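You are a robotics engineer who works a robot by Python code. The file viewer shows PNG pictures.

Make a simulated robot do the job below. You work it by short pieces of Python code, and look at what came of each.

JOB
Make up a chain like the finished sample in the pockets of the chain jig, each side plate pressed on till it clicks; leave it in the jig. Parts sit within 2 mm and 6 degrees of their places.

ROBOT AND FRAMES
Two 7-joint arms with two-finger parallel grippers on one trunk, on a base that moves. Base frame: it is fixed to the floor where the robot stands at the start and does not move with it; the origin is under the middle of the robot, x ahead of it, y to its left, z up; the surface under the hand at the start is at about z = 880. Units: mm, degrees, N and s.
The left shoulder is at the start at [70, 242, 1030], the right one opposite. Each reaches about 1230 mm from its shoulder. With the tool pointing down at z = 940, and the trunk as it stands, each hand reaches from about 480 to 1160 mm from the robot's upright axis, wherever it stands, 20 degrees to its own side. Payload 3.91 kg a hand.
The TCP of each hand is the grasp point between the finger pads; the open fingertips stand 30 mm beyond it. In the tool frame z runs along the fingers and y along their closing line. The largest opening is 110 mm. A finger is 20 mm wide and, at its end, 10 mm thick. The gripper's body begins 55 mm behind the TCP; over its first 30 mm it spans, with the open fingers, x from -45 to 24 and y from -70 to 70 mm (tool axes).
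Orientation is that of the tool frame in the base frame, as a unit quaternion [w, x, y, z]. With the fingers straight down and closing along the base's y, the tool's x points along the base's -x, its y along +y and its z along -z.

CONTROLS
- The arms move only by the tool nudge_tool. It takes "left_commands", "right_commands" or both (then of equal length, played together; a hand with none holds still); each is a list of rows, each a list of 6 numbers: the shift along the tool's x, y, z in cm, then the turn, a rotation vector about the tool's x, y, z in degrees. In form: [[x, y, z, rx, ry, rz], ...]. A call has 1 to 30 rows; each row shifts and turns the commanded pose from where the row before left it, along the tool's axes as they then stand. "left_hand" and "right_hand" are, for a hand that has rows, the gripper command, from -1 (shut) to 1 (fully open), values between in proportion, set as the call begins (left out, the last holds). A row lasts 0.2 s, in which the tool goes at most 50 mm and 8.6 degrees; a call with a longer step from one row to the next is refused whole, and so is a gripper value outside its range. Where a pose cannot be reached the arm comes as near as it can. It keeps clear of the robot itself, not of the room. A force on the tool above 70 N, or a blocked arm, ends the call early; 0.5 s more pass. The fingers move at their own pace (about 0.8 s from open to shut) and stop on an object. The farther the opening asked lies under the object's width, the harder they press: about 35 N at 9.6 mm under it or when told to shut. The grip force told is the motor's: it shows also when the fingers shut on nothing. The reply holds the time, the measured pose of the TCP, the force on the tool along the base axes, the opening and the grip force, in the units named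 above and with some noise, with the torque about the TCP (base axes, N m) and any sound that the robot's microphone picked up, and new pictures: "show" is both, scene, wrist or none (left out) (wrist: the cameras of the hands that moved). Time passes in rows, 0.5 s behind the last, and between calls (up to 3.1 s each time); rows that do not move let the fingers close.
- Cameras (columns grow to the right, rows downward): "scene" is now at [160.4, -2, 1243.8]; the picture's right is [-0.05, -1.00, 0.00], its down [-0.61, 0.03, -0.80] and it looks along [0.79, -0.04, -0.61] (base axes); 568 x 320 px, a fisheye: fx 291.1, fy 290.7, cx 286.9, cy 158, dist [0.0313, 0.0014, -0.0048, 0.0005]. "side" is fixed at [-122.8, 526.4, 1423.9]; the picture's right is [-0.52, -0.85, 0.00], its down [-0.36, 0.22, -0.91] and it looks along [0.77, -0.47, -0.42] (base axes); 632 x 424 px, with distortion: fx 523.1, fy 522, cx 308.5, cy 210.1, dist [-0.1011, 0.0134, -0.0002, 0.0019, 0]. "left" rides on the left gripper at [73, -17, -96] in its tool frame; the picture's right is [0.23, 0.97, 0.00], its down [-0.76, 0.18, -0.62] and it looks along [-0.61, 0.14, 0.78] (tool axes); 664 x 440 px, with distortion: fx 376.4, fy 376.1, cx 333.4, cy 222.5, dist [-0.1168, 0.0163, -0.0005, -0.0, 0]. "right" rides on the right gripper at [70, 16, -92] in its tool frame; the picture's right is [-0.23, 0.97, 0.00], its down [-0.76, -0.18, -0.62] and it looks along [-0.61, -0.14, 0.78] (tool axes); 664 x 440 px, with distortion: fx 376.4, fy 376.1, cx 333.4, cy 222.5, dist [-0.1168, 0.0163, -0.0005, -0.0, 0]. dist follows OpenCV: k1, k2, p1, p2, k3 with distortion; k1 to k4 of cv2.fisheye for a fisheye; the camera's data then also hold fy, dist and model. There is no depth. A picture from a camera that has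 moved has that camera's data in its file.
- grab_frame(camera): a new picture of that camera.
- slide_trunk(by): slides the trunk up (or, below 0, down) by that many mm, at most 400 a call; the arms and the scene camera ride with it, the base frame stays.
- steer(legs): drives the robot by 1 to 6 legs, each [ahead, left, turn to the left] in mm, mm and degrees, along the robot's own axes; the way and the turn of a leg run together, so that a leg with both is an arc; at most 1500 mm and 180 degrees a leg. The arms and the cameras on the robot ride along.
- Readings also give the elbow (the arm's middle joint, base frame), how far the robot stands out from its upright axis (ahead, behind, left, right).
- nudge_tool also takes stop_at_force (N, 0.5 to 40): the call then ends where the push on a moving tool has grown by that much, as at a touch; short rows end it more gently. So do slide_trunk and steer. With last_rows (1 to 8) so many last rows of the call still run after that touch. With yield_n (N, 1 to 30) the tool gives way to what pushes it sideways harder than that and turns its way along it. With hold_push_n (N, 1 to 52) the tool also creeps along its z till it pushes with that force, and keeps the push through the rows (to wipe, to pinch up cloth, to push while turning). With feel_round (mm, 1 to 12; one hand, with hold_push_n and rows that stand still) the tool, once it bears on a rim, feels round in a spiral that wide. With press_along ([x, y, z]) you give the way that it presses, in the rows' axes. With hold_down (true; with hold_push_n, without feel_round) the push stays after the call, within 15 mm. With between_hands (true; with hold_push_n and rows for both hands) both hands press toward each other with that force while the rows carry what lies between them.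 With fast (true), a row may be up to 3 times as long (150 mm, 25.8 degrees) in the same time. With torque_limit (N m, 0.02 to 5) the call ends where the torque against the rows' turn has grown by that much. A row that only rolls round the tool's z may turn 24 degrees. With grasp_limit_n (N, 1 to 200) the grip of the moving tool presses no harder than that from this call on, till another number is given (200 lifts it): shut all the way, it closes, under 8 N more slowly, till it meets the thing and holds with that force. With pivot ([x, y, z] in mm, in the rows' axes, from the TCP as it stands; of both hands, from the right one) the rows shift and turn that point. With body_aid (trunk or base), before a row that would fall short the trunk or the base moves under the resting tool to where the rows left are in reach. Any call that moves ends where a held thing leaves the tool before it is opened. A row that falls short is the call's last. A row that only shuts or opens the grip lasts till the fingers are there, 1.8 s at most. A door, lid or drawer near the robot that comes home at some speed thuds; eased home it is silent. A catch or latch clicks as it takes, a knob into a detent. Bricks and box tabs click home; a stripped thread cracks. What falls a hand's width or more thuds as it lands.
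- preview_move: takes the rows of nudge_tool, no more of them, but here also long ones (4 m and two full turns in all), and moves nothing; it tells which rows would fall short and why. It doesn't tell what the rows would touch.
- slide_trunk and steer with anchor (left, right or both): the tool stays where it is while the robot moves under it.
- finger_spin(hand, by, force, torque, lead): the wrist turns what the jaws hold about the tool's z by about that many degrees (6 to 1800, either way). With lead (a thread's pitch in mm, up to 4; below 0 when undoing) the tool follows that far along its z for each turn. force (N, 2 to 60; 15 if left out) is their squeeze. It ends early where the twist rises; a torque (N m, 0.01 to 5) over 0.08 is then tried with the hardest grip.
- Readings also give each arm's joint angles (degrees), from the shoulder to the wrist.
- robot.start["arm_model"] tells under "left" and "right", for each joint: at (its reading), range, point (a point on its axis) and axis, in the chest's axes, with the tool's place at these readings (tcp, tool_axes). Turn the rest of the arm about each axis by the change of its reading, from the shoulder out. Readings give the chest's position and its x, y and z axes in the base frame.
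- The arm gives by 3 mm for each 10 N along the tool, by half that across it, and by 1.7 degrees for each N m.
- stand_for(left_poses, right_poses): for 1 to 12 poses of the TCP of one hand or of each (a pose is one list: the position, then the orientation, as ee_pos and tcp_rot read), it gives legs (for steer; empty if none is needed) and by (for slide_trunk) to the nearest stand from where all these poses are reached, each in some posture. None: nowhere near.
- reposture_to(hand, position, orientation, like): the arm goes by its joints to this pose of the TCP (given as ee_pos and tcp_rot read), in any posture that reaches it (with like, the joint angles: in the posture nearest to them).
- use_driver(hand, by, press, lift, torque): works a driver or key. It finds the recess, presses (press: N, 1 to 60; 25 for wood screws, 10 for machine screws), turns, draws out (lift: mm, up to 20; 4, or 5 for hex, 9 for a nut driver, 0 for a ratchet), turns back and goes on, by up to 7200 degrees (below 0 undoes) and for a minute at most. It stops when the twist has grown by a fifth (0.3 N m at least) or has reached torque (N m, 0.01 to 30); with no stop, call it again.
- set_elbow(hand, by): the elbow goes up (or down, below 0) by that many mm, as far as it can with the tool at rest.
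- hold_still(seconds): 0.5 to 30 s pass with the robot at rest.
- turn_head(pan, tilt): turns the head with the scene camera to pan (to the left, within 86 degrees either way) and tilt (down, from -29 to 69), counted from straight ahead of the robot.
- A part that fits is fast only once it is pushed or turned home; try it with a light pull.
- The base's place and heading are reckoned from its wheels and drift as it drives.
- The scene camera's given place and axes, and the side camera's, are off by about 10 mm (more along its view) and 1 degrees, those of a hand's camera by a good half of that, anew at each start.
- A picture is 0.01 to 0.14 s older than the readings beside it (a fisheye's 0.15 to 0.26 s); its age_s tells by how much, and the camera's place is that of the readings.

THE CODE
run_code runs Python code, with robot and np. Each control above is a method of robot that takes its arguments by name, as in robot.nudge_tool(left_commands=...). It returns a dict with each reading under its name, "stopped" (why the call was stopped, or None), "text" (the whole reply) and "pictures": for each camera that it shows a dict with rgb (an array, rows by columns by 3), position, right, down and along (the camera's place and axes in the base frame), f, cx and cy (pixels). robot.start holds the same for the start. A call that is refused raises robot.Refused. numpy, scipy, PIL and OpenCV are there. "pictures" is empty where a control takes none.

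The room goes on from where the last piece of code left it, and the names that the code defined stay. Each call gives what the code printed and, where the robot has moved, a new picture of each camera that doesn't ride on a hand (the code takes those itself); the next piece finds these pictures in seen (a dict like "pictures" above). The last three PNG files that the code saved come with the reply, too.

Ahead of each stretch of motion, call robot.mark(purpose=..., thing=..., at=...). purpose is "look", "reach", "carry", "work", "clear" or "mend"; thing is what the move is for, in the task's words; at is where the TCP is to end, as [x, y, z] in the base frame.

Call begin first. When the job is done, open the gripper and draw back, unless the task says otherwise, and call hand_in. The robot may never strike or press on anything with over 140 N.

Request:
begin()

```text
The code runs in /workdir/runs/start0.
time_s: 0.0
left_ee_pos: [647.3, 426.6, 1176.4]
left_tcp_rot: [0.0, 0.0, 1.0, 0.0]
left_contact_force: [0.1, -0.4, 0.4]
left_wrist_torque: [-0.01, 0.01, 0.02]
left_gripper_width: 109.9
left_gripper_force: 0.0
left_joint angles: [115.6, 65.5, -82.8, 106.1, 109.8, -115.4, 45.8]
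left_elbow: [297.7, 718.9, 1144.1]
right_ee_pos: [737.3, -75.0, 1213.7]
right_tcp_rot: [-0.001, 0.0, 1.0, -0.001]
right_contact_force: [-0.6, -0.6, -0.4]
right_wrist_torque: [-0.02, 0.01, -0.03]
right_gripper_width: 110.1
right_gripper_force: 0.0
right_joint angles: [107.3, 30.0, -71.6, 92.5, -72.7, 115.2, -111.2]
right_elbow: [529.9, -480.1, 1183.7]
trunk travel left (down, up): [-475.0, 465.0]
robot x, y, heading: [-1.5, -1.9, -0.1]
stands out: [796.0, 270.0, 809.0, 572.0]
chest position: [9.0, 0.9, 1029.7]
chest axes: [[1.0, 0.0, -0.0092], [0.0, 1.0, -0.0024], [0.0092, 0.0024, 1.0]]
head pan, tilt: [-2.9, 36.8]
at 0 s; pictures: scene, side
```

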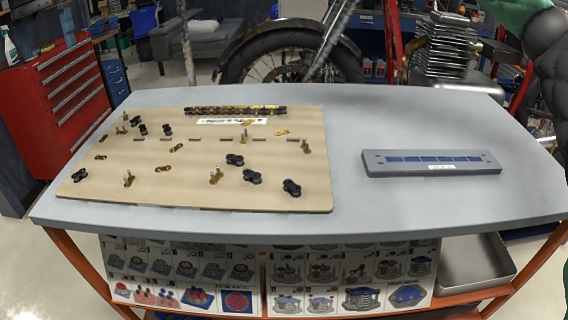

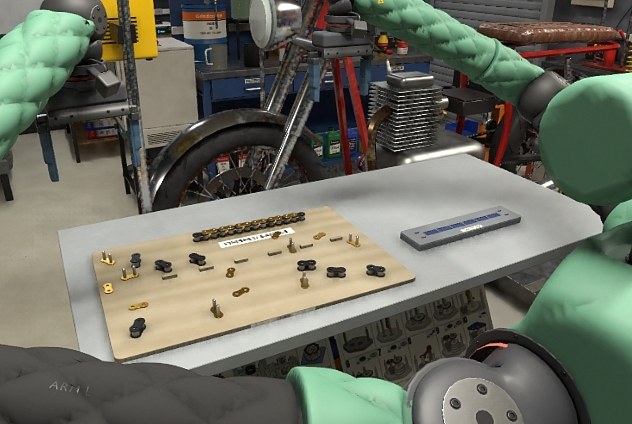

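```python
import numpy as np, cv2, os
from PIL import Image
print(robot.start.keys())
print(os.getcwd())
def save(p,name,s=1,box=None):
    im=p['rgb'] if isinstance(p,dict) else p
    if box: im=im[box[1]:box[3],box[0]:box[2]]
    im=cv2.resize(im,None,fx=s,fy=s,interpolation=cv2.INTER_CUBIC)
    Image.fromarray(im).save(name)
P={}
for c in ['scene','side','left','right']:
    r=robot.grab_frame(camera=c)
    print(r.keys())
    P[c]=r['pictures'][c]
    print(c,{k:v for k,v in P[c].items() if k!='rgb'})
save(P['scene'],'a.png',4,(40,80,360,230))
save(P['left'],'b.png',2)
save(P['right'],'c.png',2)
print(robot.start['arm_model'])
```

```text
dict_keys(['stopped', 'text', 'time_s', 'left_ee_pos', 'left_tcp_rot', 'left_contact_force', 'left_wrist_torque', 'left_gripper_width', 'left_gripper_force', 'left_joint angles', 'left_elbow', 'right_ee_pos', 'right_tcp_rot', 'right_contact_force', 'right_wrist_torque', 'right_gripper_width', 'right_gripper_force', 'right_joint angles', 'right_elbow', 'trunk travel left (down, up)', 'robot x, y, heading', 'stands out', 'chest position', 'chest axes', 'head pan, tilt', 'pictures', 'arm_model'])
/workdir/runs/start0
dict_keys(['stopped', 'text', 'taken', 'pictures'])
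scene {'position': array([ 160.4,   -2. , 1243.8]), 'right': array([-0.05  , -0.9987,  0.0028]), 'down': array([-0.6052,  0.0281, -0.7956]), 'along': array([ 0.7945, -0.0415, -0.6059]), 'f': 291.1, 'cx': 286.9, 'cy': 158.0, 'fy': 290.7, 'dist': array([ 0.0313,  0.0014, -0.0048,  0.0005]), 'model': 'fisheye', 'age_s': 0.198}
dict_keys(['stopped', 'text', 'taken', 'pictures'])
side {'position': array([-122.8,  526.4, 1423.9]), 'right': array([-0.5229, -0.8524,  0.    ]), 'down': array([-0.3571,  0.2191, -0.908 ]), 'along': array([ 0.7739, -0.4748, -0.419 ]), 'f': 523.1, 'cx': 308.5, 'cy': 210.1, 'fy': 522.0, 'dist': array([-0.1011,  0.0134, -0.0002,  0.0019,  0.    ]), 'model': 'radial', 'age_s': 0.025}
dict_keys(['stopped', 'text', 'taken', 'pictures'])
left {'position': array([ 573.3,  409.9, 1273.4]), 'right': array([-0.2268,  0.9739, -0.0018]), 'down': array([0.7621, 0.1787, 0.6224]), 'along': array([ 0.6065,  0.1399, -0.7827]), 'f': 376.4, 'cx': 333.4, 'cy': 222.5, 'fy': 376.1, 'dist': array([-0.1168,  0.0163, -0.0005, -0.    ,  0.    ]), 'model': 'radial', 'age_s': 0.036}
dict_keys(['stopped', 'text', 'taken', 'pictures'])
right {'position': array([ 666.4,  -59.4, 1307. ]), 'right': array([ 0.2276,  0.9737, -0.0021]), 'down': array([ 0.7623, -0.1769,  0.6226]), 'along': array([ 0.606 , -0.1433, -0.7825]), 'f': 376.4, 'cx': 333.4, 'cy': 222.5, 'fy': 376.1, 'dist': array([-0.1168,  0.0163, -0.0005, -0.    ,  0.    ]), 'model': 'radial', 'age_s': 0.021}
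{'left': {'at': [115.62, 65.47, -82.78, 106.12, 109.83, -115.44, 45.82], 'range': [[-66.0, 170.0], [-23.0, 147.0], [-147.0, 147.0], [2.0, 144.0], [-164.0, 164.0], [-115.0, 115.0], [-172.0, 172.0]], 'point': [[60.6, 153.4, 1.7], [60.6, 240.1, 1.9], [121.0, 387.6, 31.9], [290.1, 716.5, 120.9], [410.5, 640.9, 202.7], [621.6, 420.5, 351.4], [622.5, 420.7, 296.4]], 'axis': [[0.0, -1.0, -0.0024], [-0.4406, -0.0021, 0.8977], [-0.3727, -0.9093, -0.1851], [0.5397, -0.0502, -0.8404], [-0.6217, 0.6494, -0.438], [-0.7171, -0.6968, -0.0152], [-0.0175, -0.0038, 0.9998]], 'slides': [False, False, False, False, False, False, False], 'tcp': [624.9, 421.2, 161.4], 'tool_axes': [[-0.9998, 0.0002, -0.0175], [0.0002, 1.0, 0.0038], [0.0175, 0.0038, -0.9998]]}, 'right': {'at': [107.26, 29.97, -71.64, 92.48, -72.67, 115.24, -111.16], 'range': [[-66.0, 170.0], [-23.0, 147.0], [-147.0, 147.0], [2.0, 144.0], [-164.0, 164.0], [-115.0, 115.0], [-172.0, 172.0]], 'point': [[60.6, -158.3, 0.9], [60.6, -244.9, 0.7], [194.4, -326.1, 43.5], [519.9, -484.9, 159.8], [602.0, -367.6, 239.7], [710.3, -81.8, 387.4], [711.3, -81.6, 332.4]], 'axis': [[0.0, -1.0, -0.0024], [0.3055, 0.0022, -0.9522], [0.8249, -0.5001, 0.2635], [-0.4397, -0.2749, 0.855], [0.3191, 0.8421, 0.4349], [-0.9324, 0.3611, -0.015], [0.0174, 0.0034, -0.9998]], 'slides': [False, False, False, False, False, False, False], 'tcp': [713.6, -81.1, 197.4], 'tool_axes': [[-0.9998, 0.0001, -0.0174], [0.0001, 1.0, 0.0034], [0.0174, 0.0034, -0.9998]]}}
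at 0 s; pictures: a.png, b.png, c.png
```

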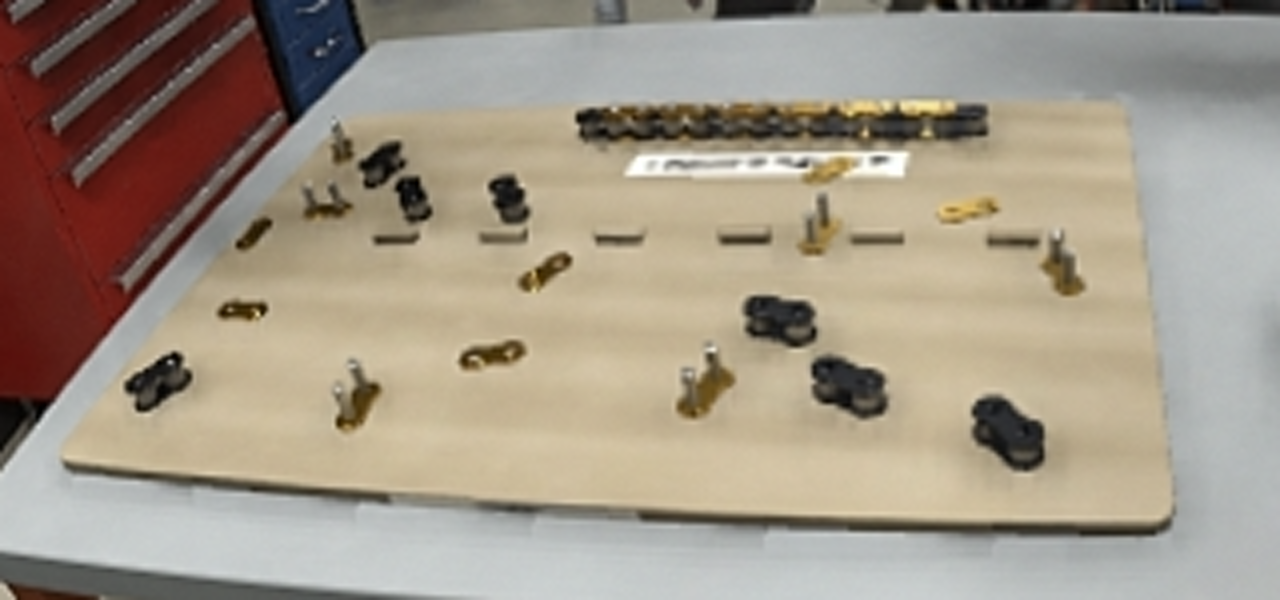

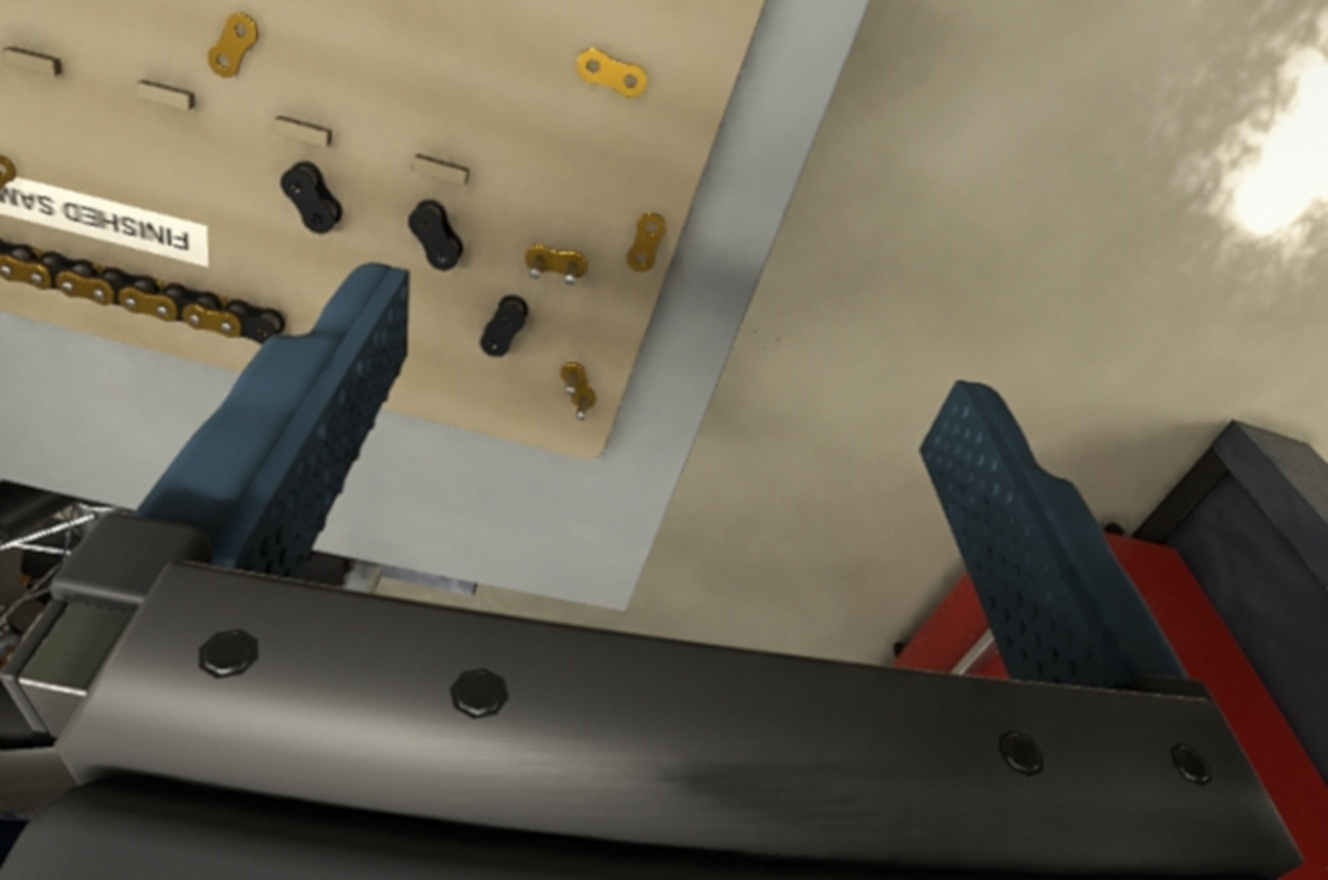

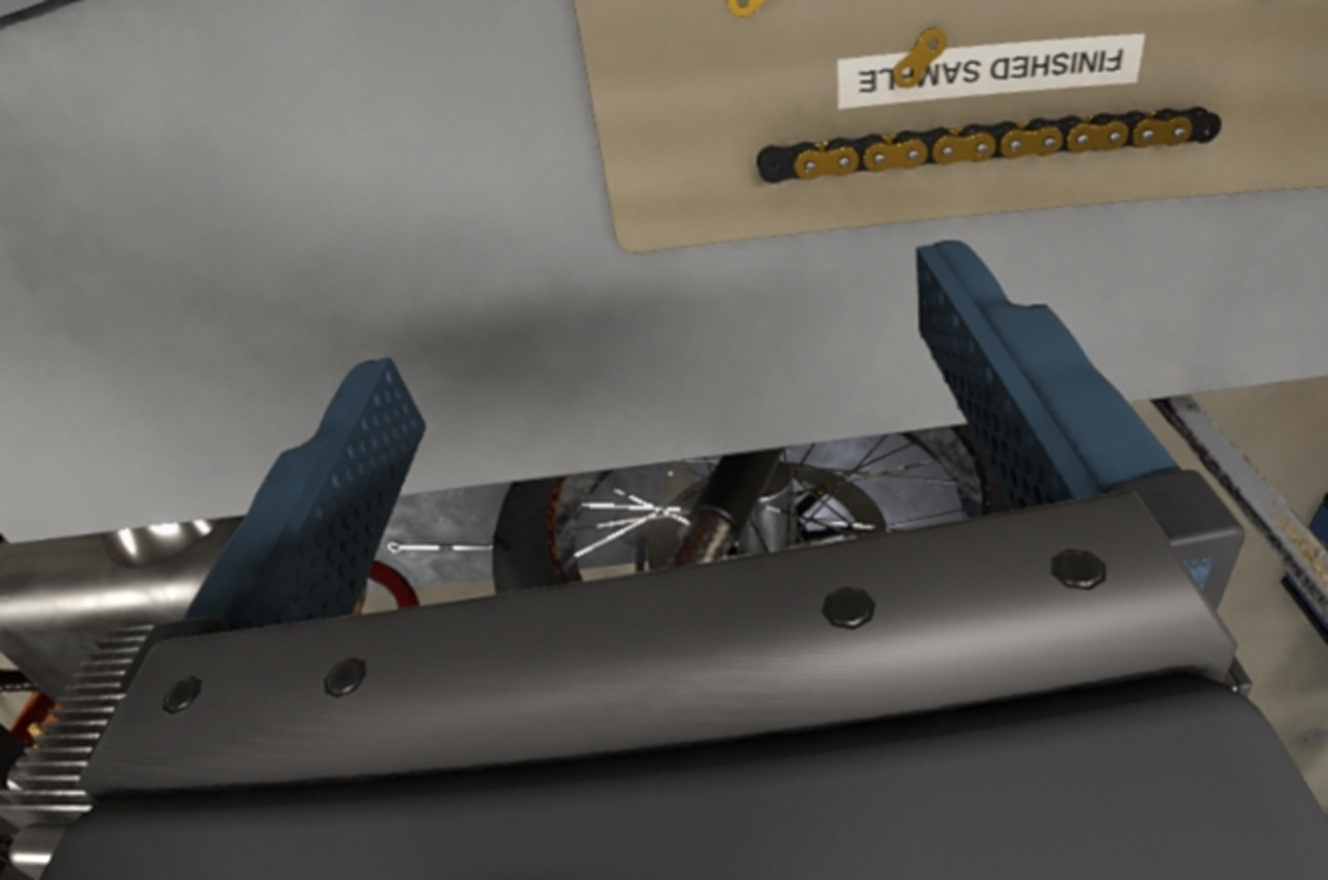

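```python
def avg(cam,n=8):
    ims=[];
    for i in range(n):
        p=robot.grab_frame(camera=cam)['pictures'][cam]; ims.append(p['rgb'].astype(np.float32))
    p=dict(p); p['rgb']=np.clip(np.mean(ims,0)+.5,0,255).astype(np.uint8); return p
for c in P: P[c]=avg(c)
P0=dict(P)
save(P['scene'],'a.png',8,(350,135,515,190))
save(P['side'],'b.png',8,(385,195,535,260))
save(P['right'],'c.png',5,(360,0,630,110))
print(robot.grab_frame(camera='left')['text'])
```

```text
taken
at 0 s; pictures: a.png, b.png, c.png
```

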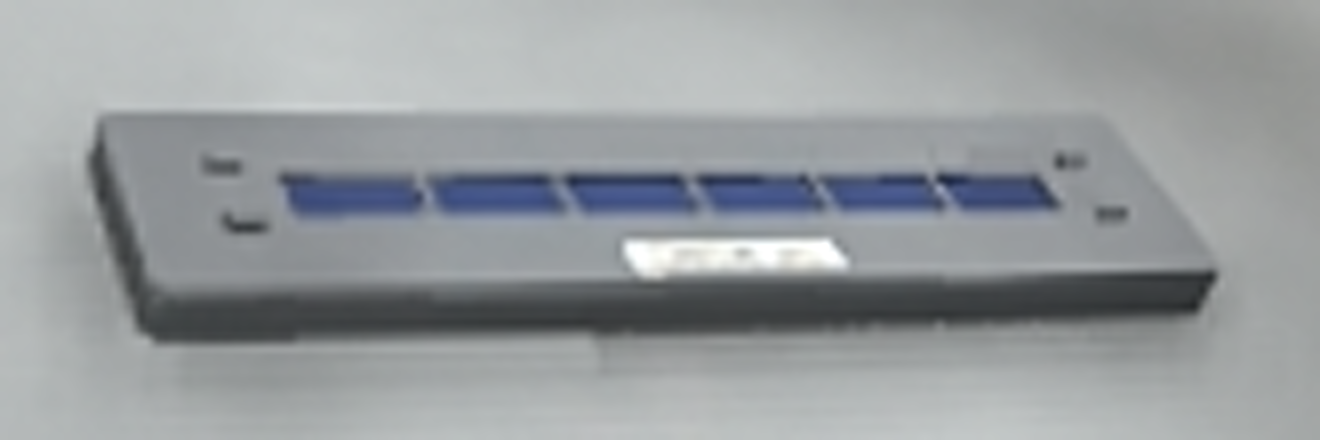

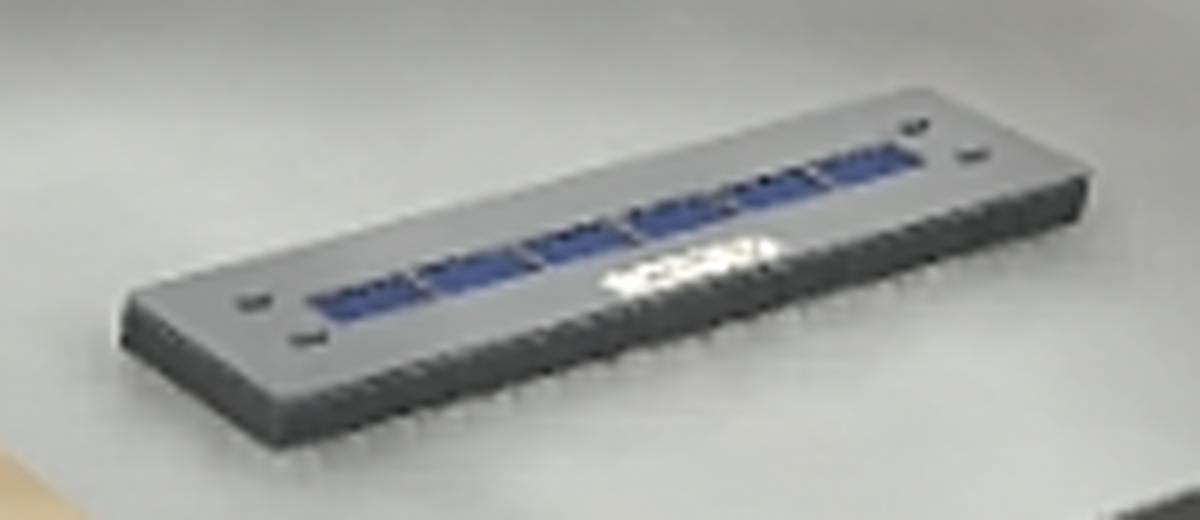

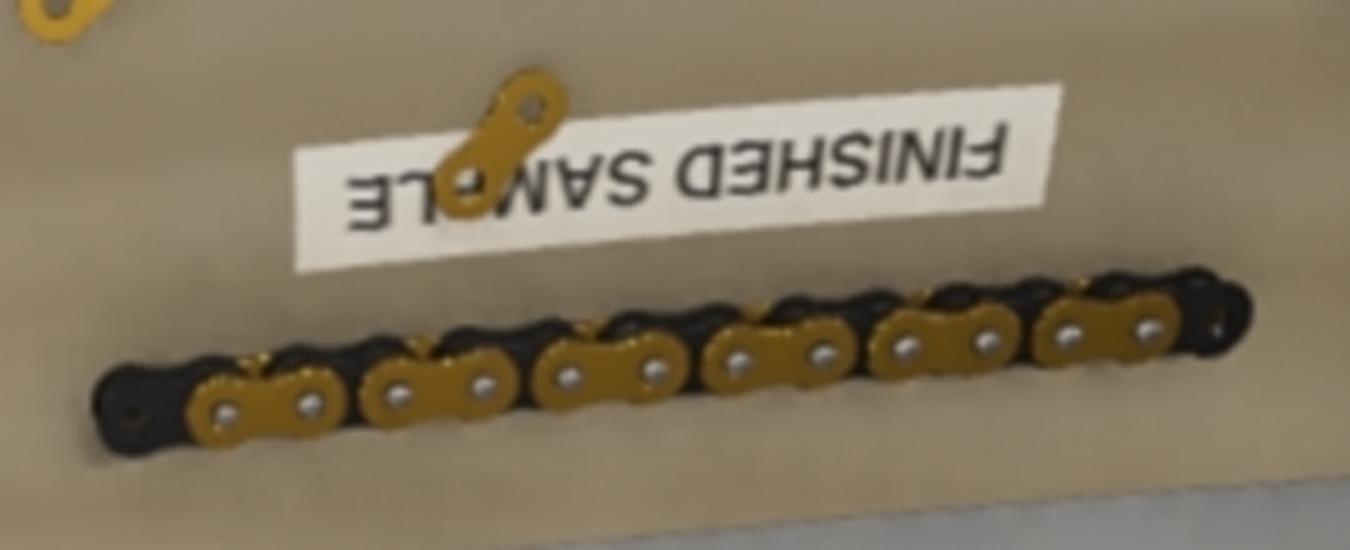

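```python
from scipy.spatial.transform import Rotation as Rot
from scipy.optimize import least_squares
def camR(p): return np.array([p['right'],p['down'],p['along']])
def proj(p,X):
    X=np.asarray(X,float); sh=X.shape[:-1]; X=X.reshape(-1,3)
    c=(X-p['position'])@camR(p).T
    x=c[:,0]/c[:,2]; y=c[:,1]/c[:,2]; d=p['dist']
    if p['model']=='fisheye':
        r=np.hypot(x,y)+1e-12; t=np.arctan(r); td=t*(1+d[0]*t**2+d[1]*t**4+d[2]*t**6+d[3]*t**8); x=x*td/r; y=y*td/r
    else:
        r2=x*x+y*y; k=1+d[0]*r2+d[1]*r2**2+d[4]*r2**3
        x,y=x*k+2*d[2]*x*y+d[3]*(r2+2*x*x), y*k+d[2]*(r2+2*y*y)+2*d[3]*x*y
    return np.stack([p['f']*x+p['cx'],p['fy']*y+p['cy']],-1).reshape(sh+(2,))
def ray(p,uv):
    uv=np.asarray(uv,float).reshape(-1,1,2)
    K=np.array([[p['f'],0,p['cx']],[0,p['fy'],p['cy']],[0,0,1]])
    if p['model']=='fisheye': n=cv2.fisheye.undistortPoints(uv,K,np.array(p['dist']))
    else: n=cv2.undistortPointsIter(uv,K,np.array(p['dist']),None,None,(3,50,1e-9))
    n=n.reshape(-1,2); d=np.c_[n,np.ones(len(n))]@camR(p)
    return d/np.linalg.norm(d,axis=1,keepdims=True)
def onz(p,uv,z):
    d=ray(p,uv); t=(z-p['position'][2])/d[:,2]; return p['position']+d*t[:,None]
def tri(obs):
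    A=np.zeros((3,3));b=np.zeros(3)
    for p,uv in obs:
        d=ray(p,uv)[0]; M=np.eye(3)-np.outer(d,d); A+=M;b+=M@p['position']
    X=np.linalg.solve(A,b); return X,[np.round(proj(p,X)-uv,1) for p,uv in obs]
def ortho(p,z,x0,x1,y0,y1,s=2,grid=50):
    # picture: up = +x, left = +y
    xs=x1-(np.arange(int((x1-x0)*s))+.5)/s; ys=y1-(np.arange(int((y1-y0)*s))+.5)/s
    X=np.stack(np.broadcast_arrays(xs[:,None],ys[None,:],z+0*xs[:,None]),-1)
    uv=proj(p,X).astype(np.float32)
    im=cv2.remap(p['rgb'],uv[...,0],uv[...,1],cv2.INTER_CUBIC)
    if grid:
        for x in np.arange(np.ceil(x0/grid)*grid,x1,grid):
            r=int((x1-x)*s); cv2.line(im,(0,r),(8,r),(255,0,0),1); cv2.putText(im,str(int(x)),(10,r+4),0,.4,(255,0,0),1)
            for y in np.arange(np.ceil(y0/grid)*grid,y1,grid):
                cv2.circle(im,(int((y1-y)*s),r),1,(255,0,0),-1)
        for y in np.arange(np.ceil(y0/grid)*grid,y1,grid):
            c=int((y1-y)*s); cv2.line(im,(c,0),(c,8),(255,0,0),1); cv2.putText(im,str(int(y)),(c-12,20),0,.4,(255,0,0),1)
    return im
def sv(im,n): Image.fromarray(im).save(n)
print(tri([(P['right'],(360+225/5,413/5)),(P['side'],(301,214))]))
print(tri([(P['left'],(611/2,72/2)),(P['side'],(138,305)),(P['scene'],(100.5,157.5))]))
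print(tri([(P['left'],(646/2,241/2)),(P['side'],(107.5,288)),(P['scene'],(103.3,138.3))]))
print(tri([(P['left'],(233/2,45/2)),(P['side'],(230,272)),(P['scene'],(176.2,147.8))]))
print(tri([(P['right'],(460,29)),(P['side'],(276,235)),(P['scene'],(247.3,122.2))]))
sv(ortho(P['scene'],886,400,900,-450,500,1.5),'a.png')
sv(ortho(P['side'],886,400,900,-450,500,1.5),'b.png')
a=ortho(P['left'],886,400,900,-450,500,1.5); b=ortho(P['right'],886,400,900,-450,500,1.5)
sv(np.vstack([a,b]),'c.png')
```

```text
(array([801.81984025, -18.32241522, 919.80752939]), [array([-1.9, -1.1]), array([-1. , -0.3])])
(array([650.17461458, 397.47356461, 899.47352332]), [array([-3.3, -4. ]), array([-1.6,  5.5]), array([ 0.5, -4.4])])
(array([729.36600432, 431.21224882, 900.91780838]), [array([-3. , -2.5]), array([-1.2,  5. ]), array([ 0.1, -3.8])])
(array([675.89031229, 214.88828012, 895.28147682]), [array([-6. , -1.4]), array([-1.7,  4.7]), array([ 0.1, -2.8])])
(array([770.58157477,  57.03258412, 893.98240448]), [array([7.4, 1. ]), array([1.7, 2.3]), array([ 2.1, -1.2])])
at 0 s; pictures: a.png, b.png, c.png
```

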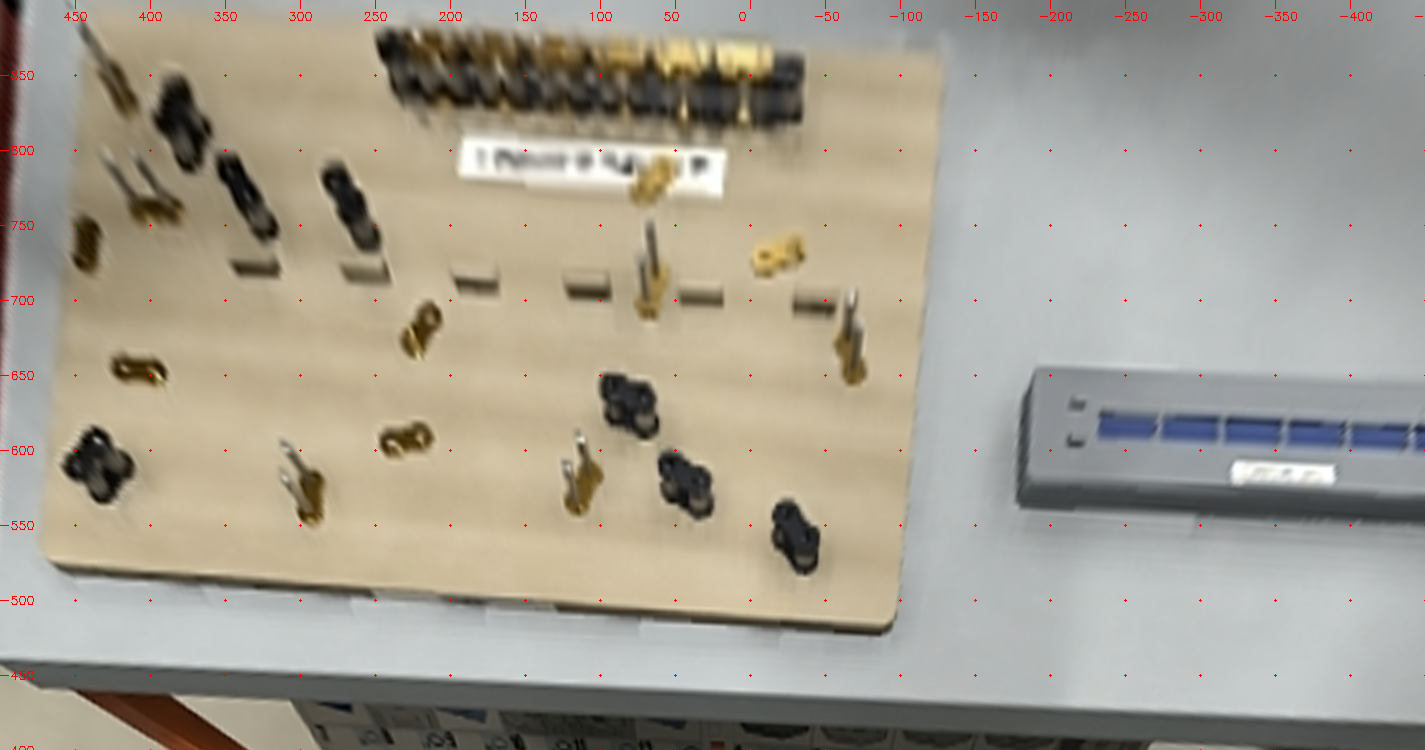

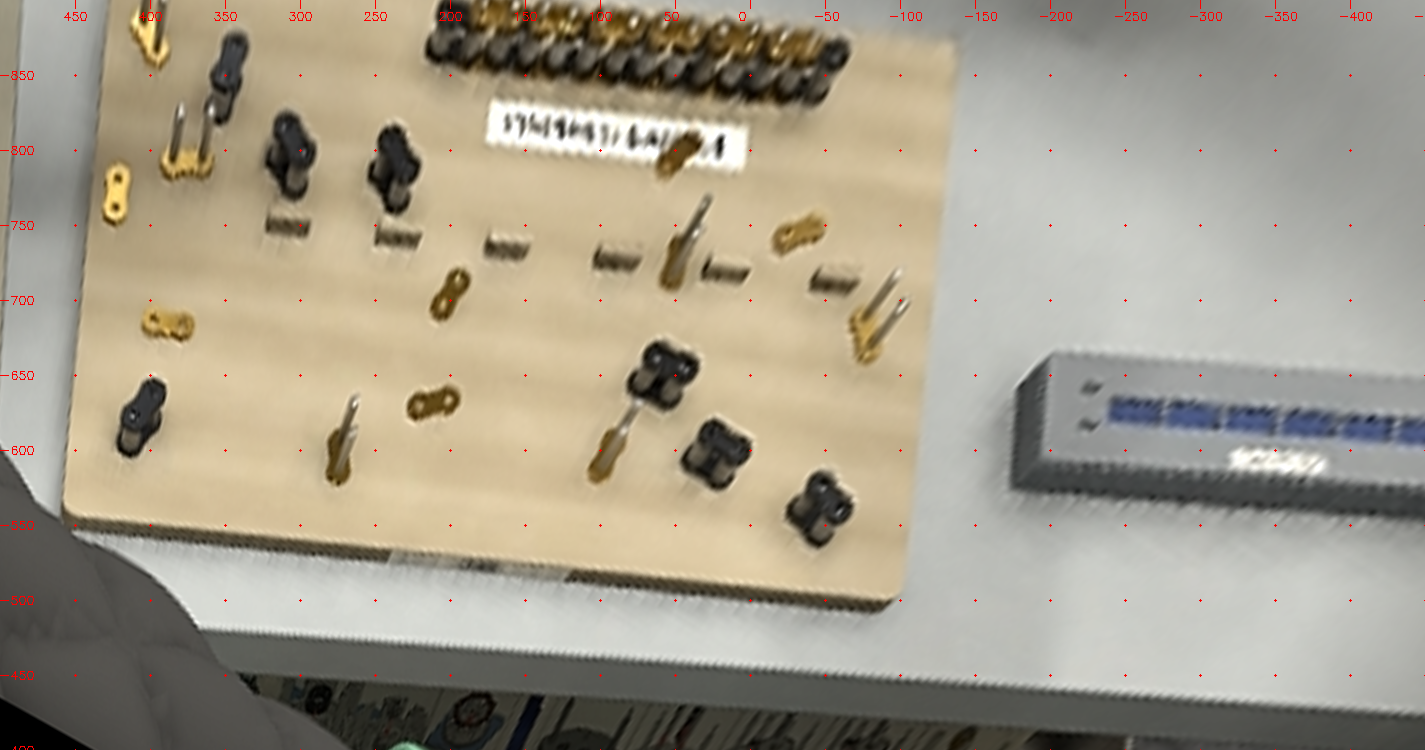

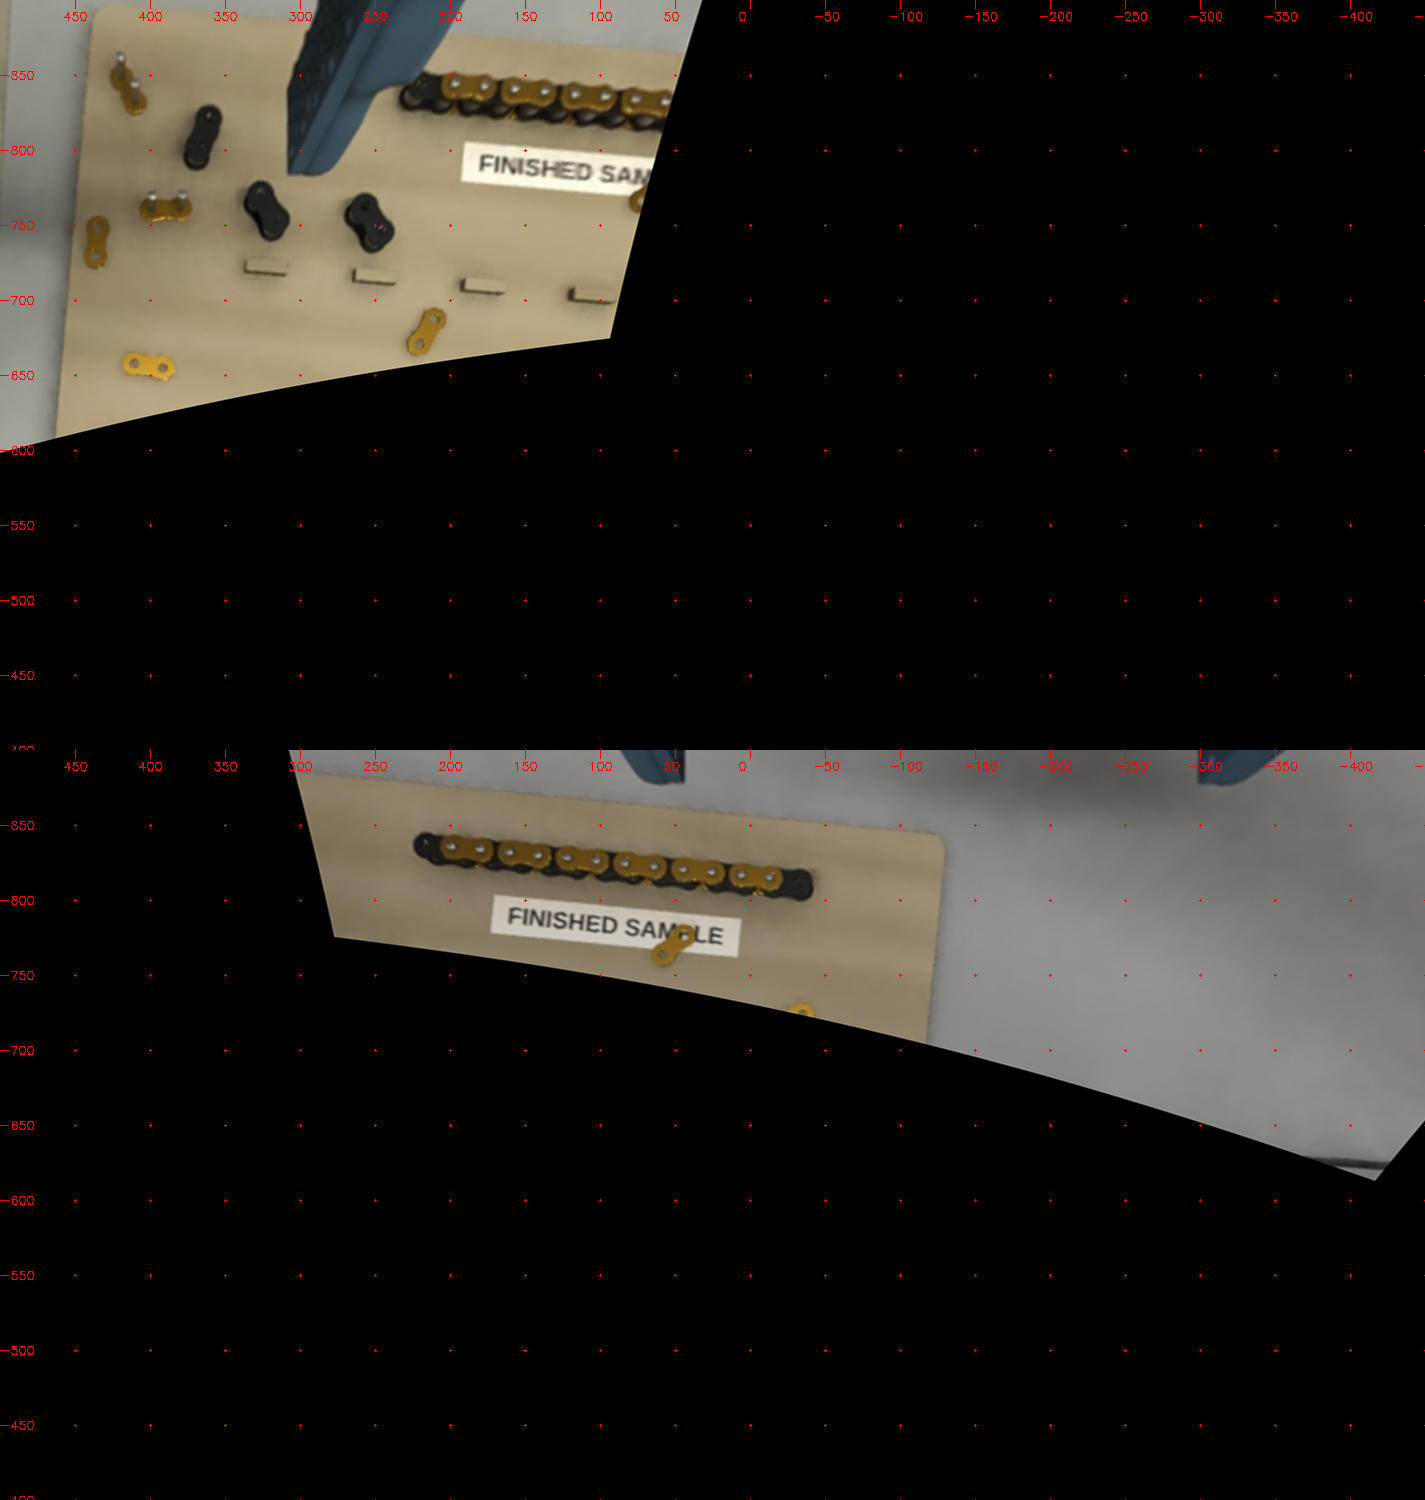

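```python
def Rq(q): return Rot.from_quat([q[1],q[2],q[3],q[0]]).as_matrix()
def qR(R):
    q=Rot.from_matrix(R).as_quat(); return [float(q[3]),float(q[0]),float(q[1]),float(q[2])]
def Ryaw(psi):
    c,s=np.cos(np.radians(psi)),np.sin(np.radians(psi))
    return np.array([[c,s,0],[s,-c,0],[0,0,-1.]])
def yaw(R): return np.degrees(np.arctan2(R[1,0]+R[0,1],R[0,0]-R[1,1]))
def row(p0,R0,p1,R1):
    return [float(v) for v in np.r_[R0.T@(np.array(p1)-p0)/10, np.degrees(Rot.from_matrix(R0.T@R1).as_rotvec())]]
S=robot.start
p0=np.array(S['right_ee_pos']);R0=Rq(S['right_tcp_rot'])
tests={'jigL':(615,-230,85),'jigR':(600,-470,85),'A1':(665,-66,15),'A3':(575,110,155),'A4':(568,292,170),'A5':(760,392,90),'A6':(840,415,30),'B1':(535,-30,30),'B7':(583,430,150),'C5':(655,403,85),'C6':(738,437,175)}
for k,(x,y,ps) in tests.items():
    pm=np.array([650,-150,1000.]);Rm=Ryaw(90)
    r=robot.preview_move(right_commands=[row(p0,R0,pm,Rm),row(pm,Rm,[x,y,990],Ryaw(ps)),[0,0,7,0,0,0]])
    print(k,r['text'])
r=robot.stand_for(right_poses=[[x,y,920]+qR(Ryaw(ps)) for x,y,ps in tests.values()]); print(r['text'])
```

```text
jigL every row is in reach
jigR every row is in reach
A1 every row is in reach
A3 every row is in reach
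A4 every row is in reach
A5 every row is in reach
A6 right hand would fall short: row 2, 3 (row 2: joint 2 at its end (1 is at the shoulder); short by 6.0 mm and 1.0 degrees; another posture of the arm reaches the last pose; with body_aid the robot looks for a place from which the rows are in reach)
B1 every row is in reach
B7 every row is in reach
C5 right hand would fall short: row 2, 3 (row 2: the arm would meet the other arm; short by 90.0 mm and 0.0 degrees; the last pose is in reach with the trunk moved by 50.0 mm; with body_aid the robot looks for a place from which the rows are in reach)
C6 every row is in reach
legs: [[75.0, 150.0, 0.0]]
by: 0.0
at 0 s; pictures: scene, side
```

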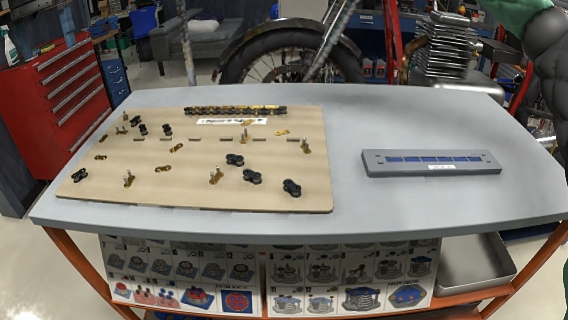

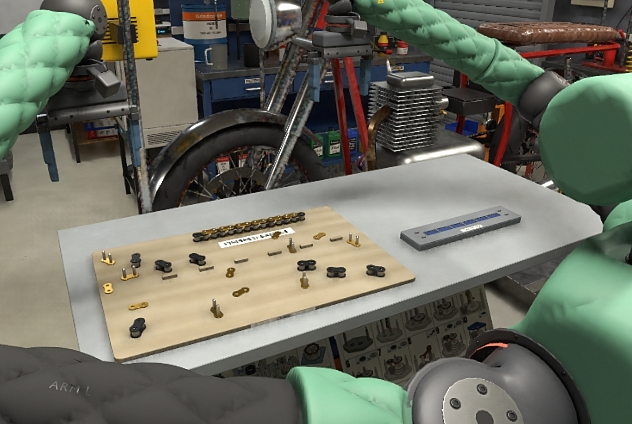

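```python
for dy in (170,220):
  print('shift',dy)
  for k,(x,y,ps) in tests.items():
    pm=np.array([610,-350-dy,980.]);Rm=Ryaw(86)
    r=robot.preview_move(right_commands=[row(p0,R0,pm,Rm),row(pm,Rm,[x,y-dy,990],Ryaw(ps)),[0,0,7,0,0,0]])
    print(k,r['text'])
  r=robot.stand_for(right_poses=[[x,y-dy,920]+qR(Ryaw(ps)) for x,y,ps in tests.values()]); print(r['text'])
```

```text
shift 170
jigL every row is in reach
jigR every row is in reach
A1 every row is in reach
A3 every row is in reach
A4 every row is in reach
A5 every row is in reach
A6 every row is in reach
B1 every row is in reach
B7 every row is in reach
C5 every row is in reach
C6 every row is in reach
legs: [[75.0, 75.0, 0.0]]
by: 0.0
shift 220
jigL every row is in reach
jigR every row is in reach
A1 every row is in reach
A3 every row is in reach
A4 every row is in reach
A5 every row is in reach
A6 every row is in reach
B1 every row is in reach
B7 every row is in reach
C5 every row is in reach
C6 every row is in reach
legs: [[75.0, 0.0, 0.0]]
by: 0.0
at 0 s; pictures: scene, side
```

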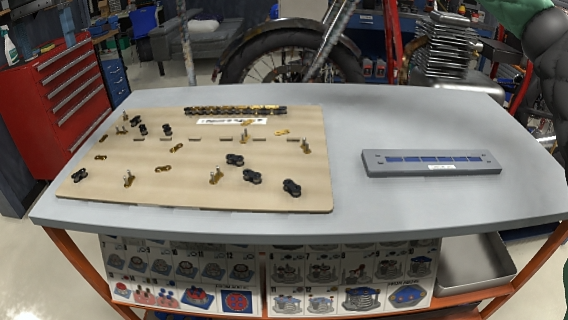

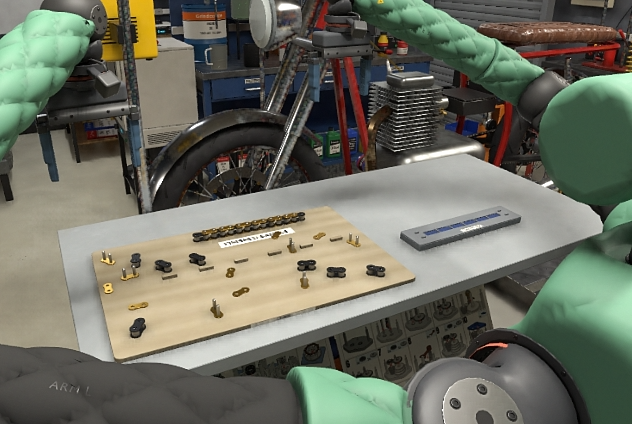

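```python
robot.mark(purpose="reach",thing="stand between the chain parts and the chain jig",at=[737,145,1214])
r=robot.steer(legs=[[0,220,0]])
print(r['text'])
last=r
P1={c:avg(c) for c in ['scene','side','left','right']}
save(P1['right'],'a.png',2)
sv(ortho(P1['scene'],890,400,900,-550,500,1.4),'b.png')
```

```text
time_s: 2.6
left_ee_pos: [648.3, 647.0, 1176.5]
left_tcp_rot: [-0.002, 0.002, 1.0, -0.001]
left_contact_force: [0.5, -0.4, -1.0]
left_wrist_torque: [0.03, 0.0, 0.01]
left_gripper_width: 109.9
left_gripper_force: 0.1
left_joint angles: [115.6, 65.4, -82.8, 106.0, 109.9, -115.5, 45.8]
left_elbow: [304.0, 939.6, 1145.5]
right_ee_pos: [735.7, 144.2, 1213.4]
right_tcp_rot: [0.0, 0.003, 1.0, 0.0]
right_contact_force: [0.0, 0.7, 0.8]
right_wrist_torque: [-0.01, 0.02, -0.01]
right_gripper_width: 110.1
right_gripper_force: 0.0
right_joint angles: [107.3, 30.0, -71.6, 92.5, -72.6, 115.3, -111.1]
right_elbow: [529.8, -263.3, 1186.4]
trunk travel left (down, up): [-475.0, 465.0]
robot x, y, heading: [-2.3, 224.1, -0.1]
stands out: [796.0, 270.0, 808.0, 573.0]
chest position: [8.9, 223.7, 1029.2]
chest axes: [[1.0, -0.0034, -0.0092], [0.0034, 1.0, -0.0022], [0.0092, 0.0021, 1.0]]
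head pan, tilt: [-2.9, 36.8]
at 3 s; pictures: scene, side, a.png, b.png
```

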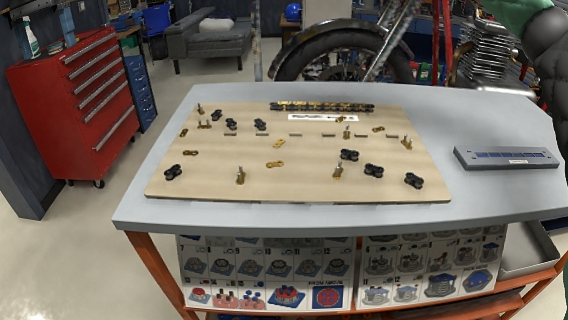

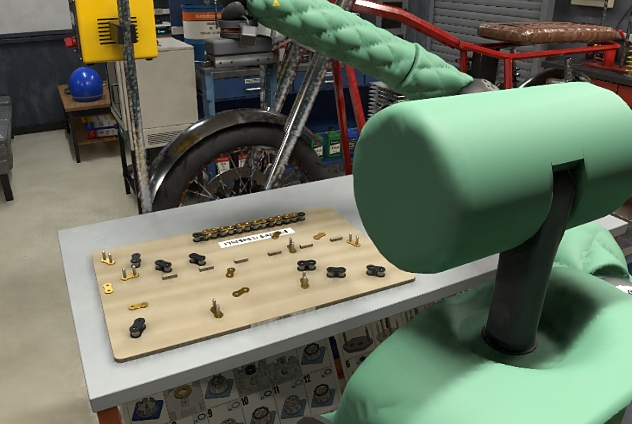

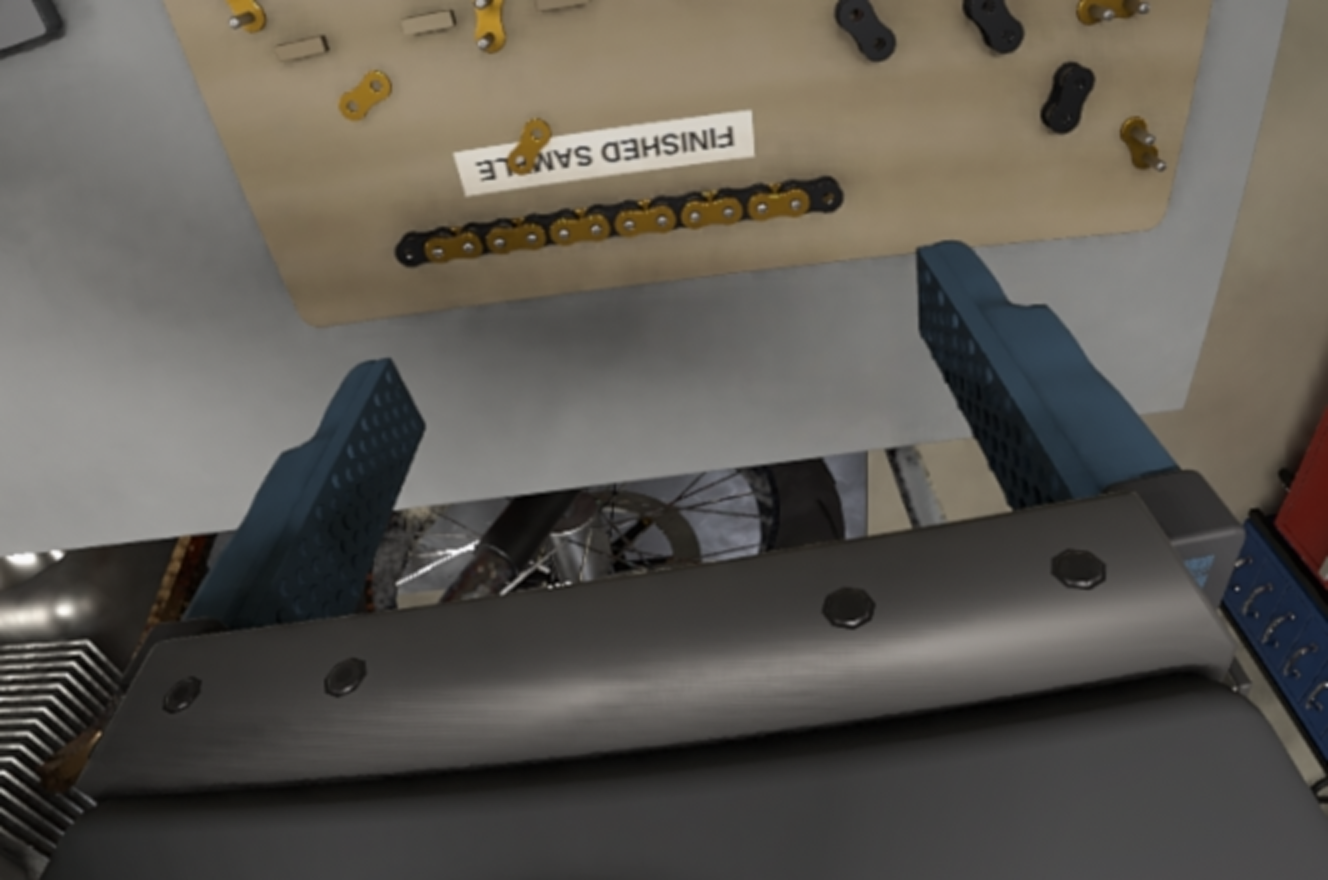

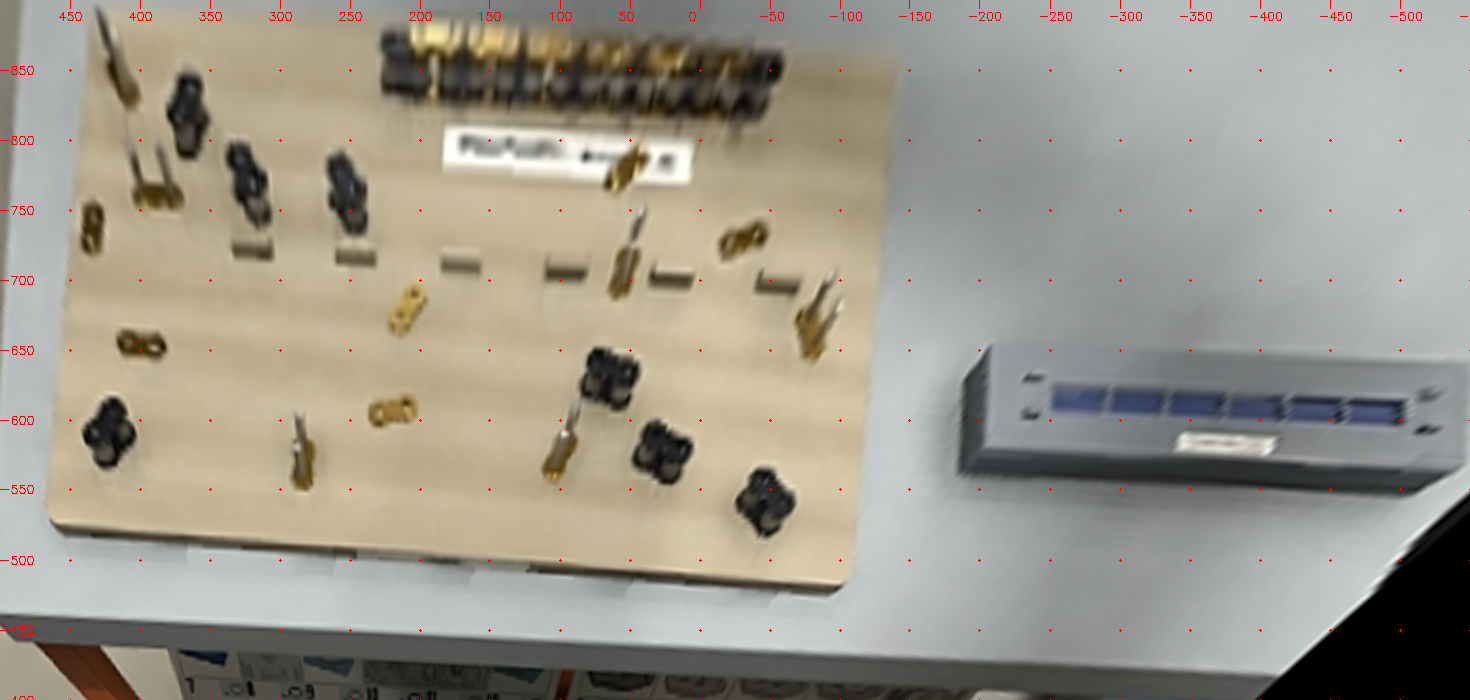

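```python
ps=[robot.grab_frame(camera='right')['pictures']['right'] for i in range(6)]
for p in ps: print(p['position'],p['right'],p['down'],p['along'],p['age_s'])
print(np.std(ps[0]['rgb'].astype(float)-ps[1]['rgb']))
for S_,p in ((robot.start,P0['right']),(last,P1['right'])):
    R=Rq(S_['right_tcp_rot']); print(S_['right_tcp_rot'],R.T@(p['position']-S_['right_ee_pos']),(camR(p)@R).round(4))
```

```text
[ 665.5  160.3 1306.5] [ 0.2315  0.9728 -0.0013] [ 0.7607 -0.1801  0.6235] [ 0.6064 -0.1453 -0.7818] 0.041
[ 665.5  160.3 1306.5] [ 0.2315  0.9728 -0.0013] [ 0.7607 -0.1801  0.6235] [ 0.6064 -0.1453 -0.7818] 0.041
[ 665.5  160.3 1306.5] [ 0.2315  0.9728 -0.0013] [ 0.7607 -0.1801  0.6235] [ 0.6064 -0.1453 -0.7818] 0.041
[ 665.5  160.3 1306.5] [ 0.2315  0.9728 -0.0013] [ 0.7607 -0.1801  0.6235] [ 0.6064 -0.1453 -0.7818] 0.041
[ 665.5  160.3 1306.5] [ 0.2315  0.9728 -0.0013] [ 0.7607 -0.1801  0.6235] [ 0.6064 -0.1453 -0.7818] 0.041
[ 665.5  160.3 1306.5] [ 0.2315  0.9728 -0.0013] [ 0.7607 -0.1801  0.6235] [ 0.6064 -0.1453 -0.7818] 0.041
1.2284467560259629
[-0.001, 0.0, 1.0, -0.001] [ 71.08648903  15.41351097 -93.18902702] [[-2.276e-01  9.737e-01 -3.000e-04]
 [-7.611e-01 -1.781e-01 -6.238e-01]
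 [-6.076e-01 -1.417e-01  7.816e-01]]
[0.0, 0.003, 1.0, 0.0] [ 70.29533554  15.67851399 -93.1       ] [[-0.2257  0.9742  0.0013]
 [-0.7618 -0.1755 -0.6235]
 [-0.6073 -0.1417  0.7818]]
at 3 s; pictures: none, as the robot has not moved
```

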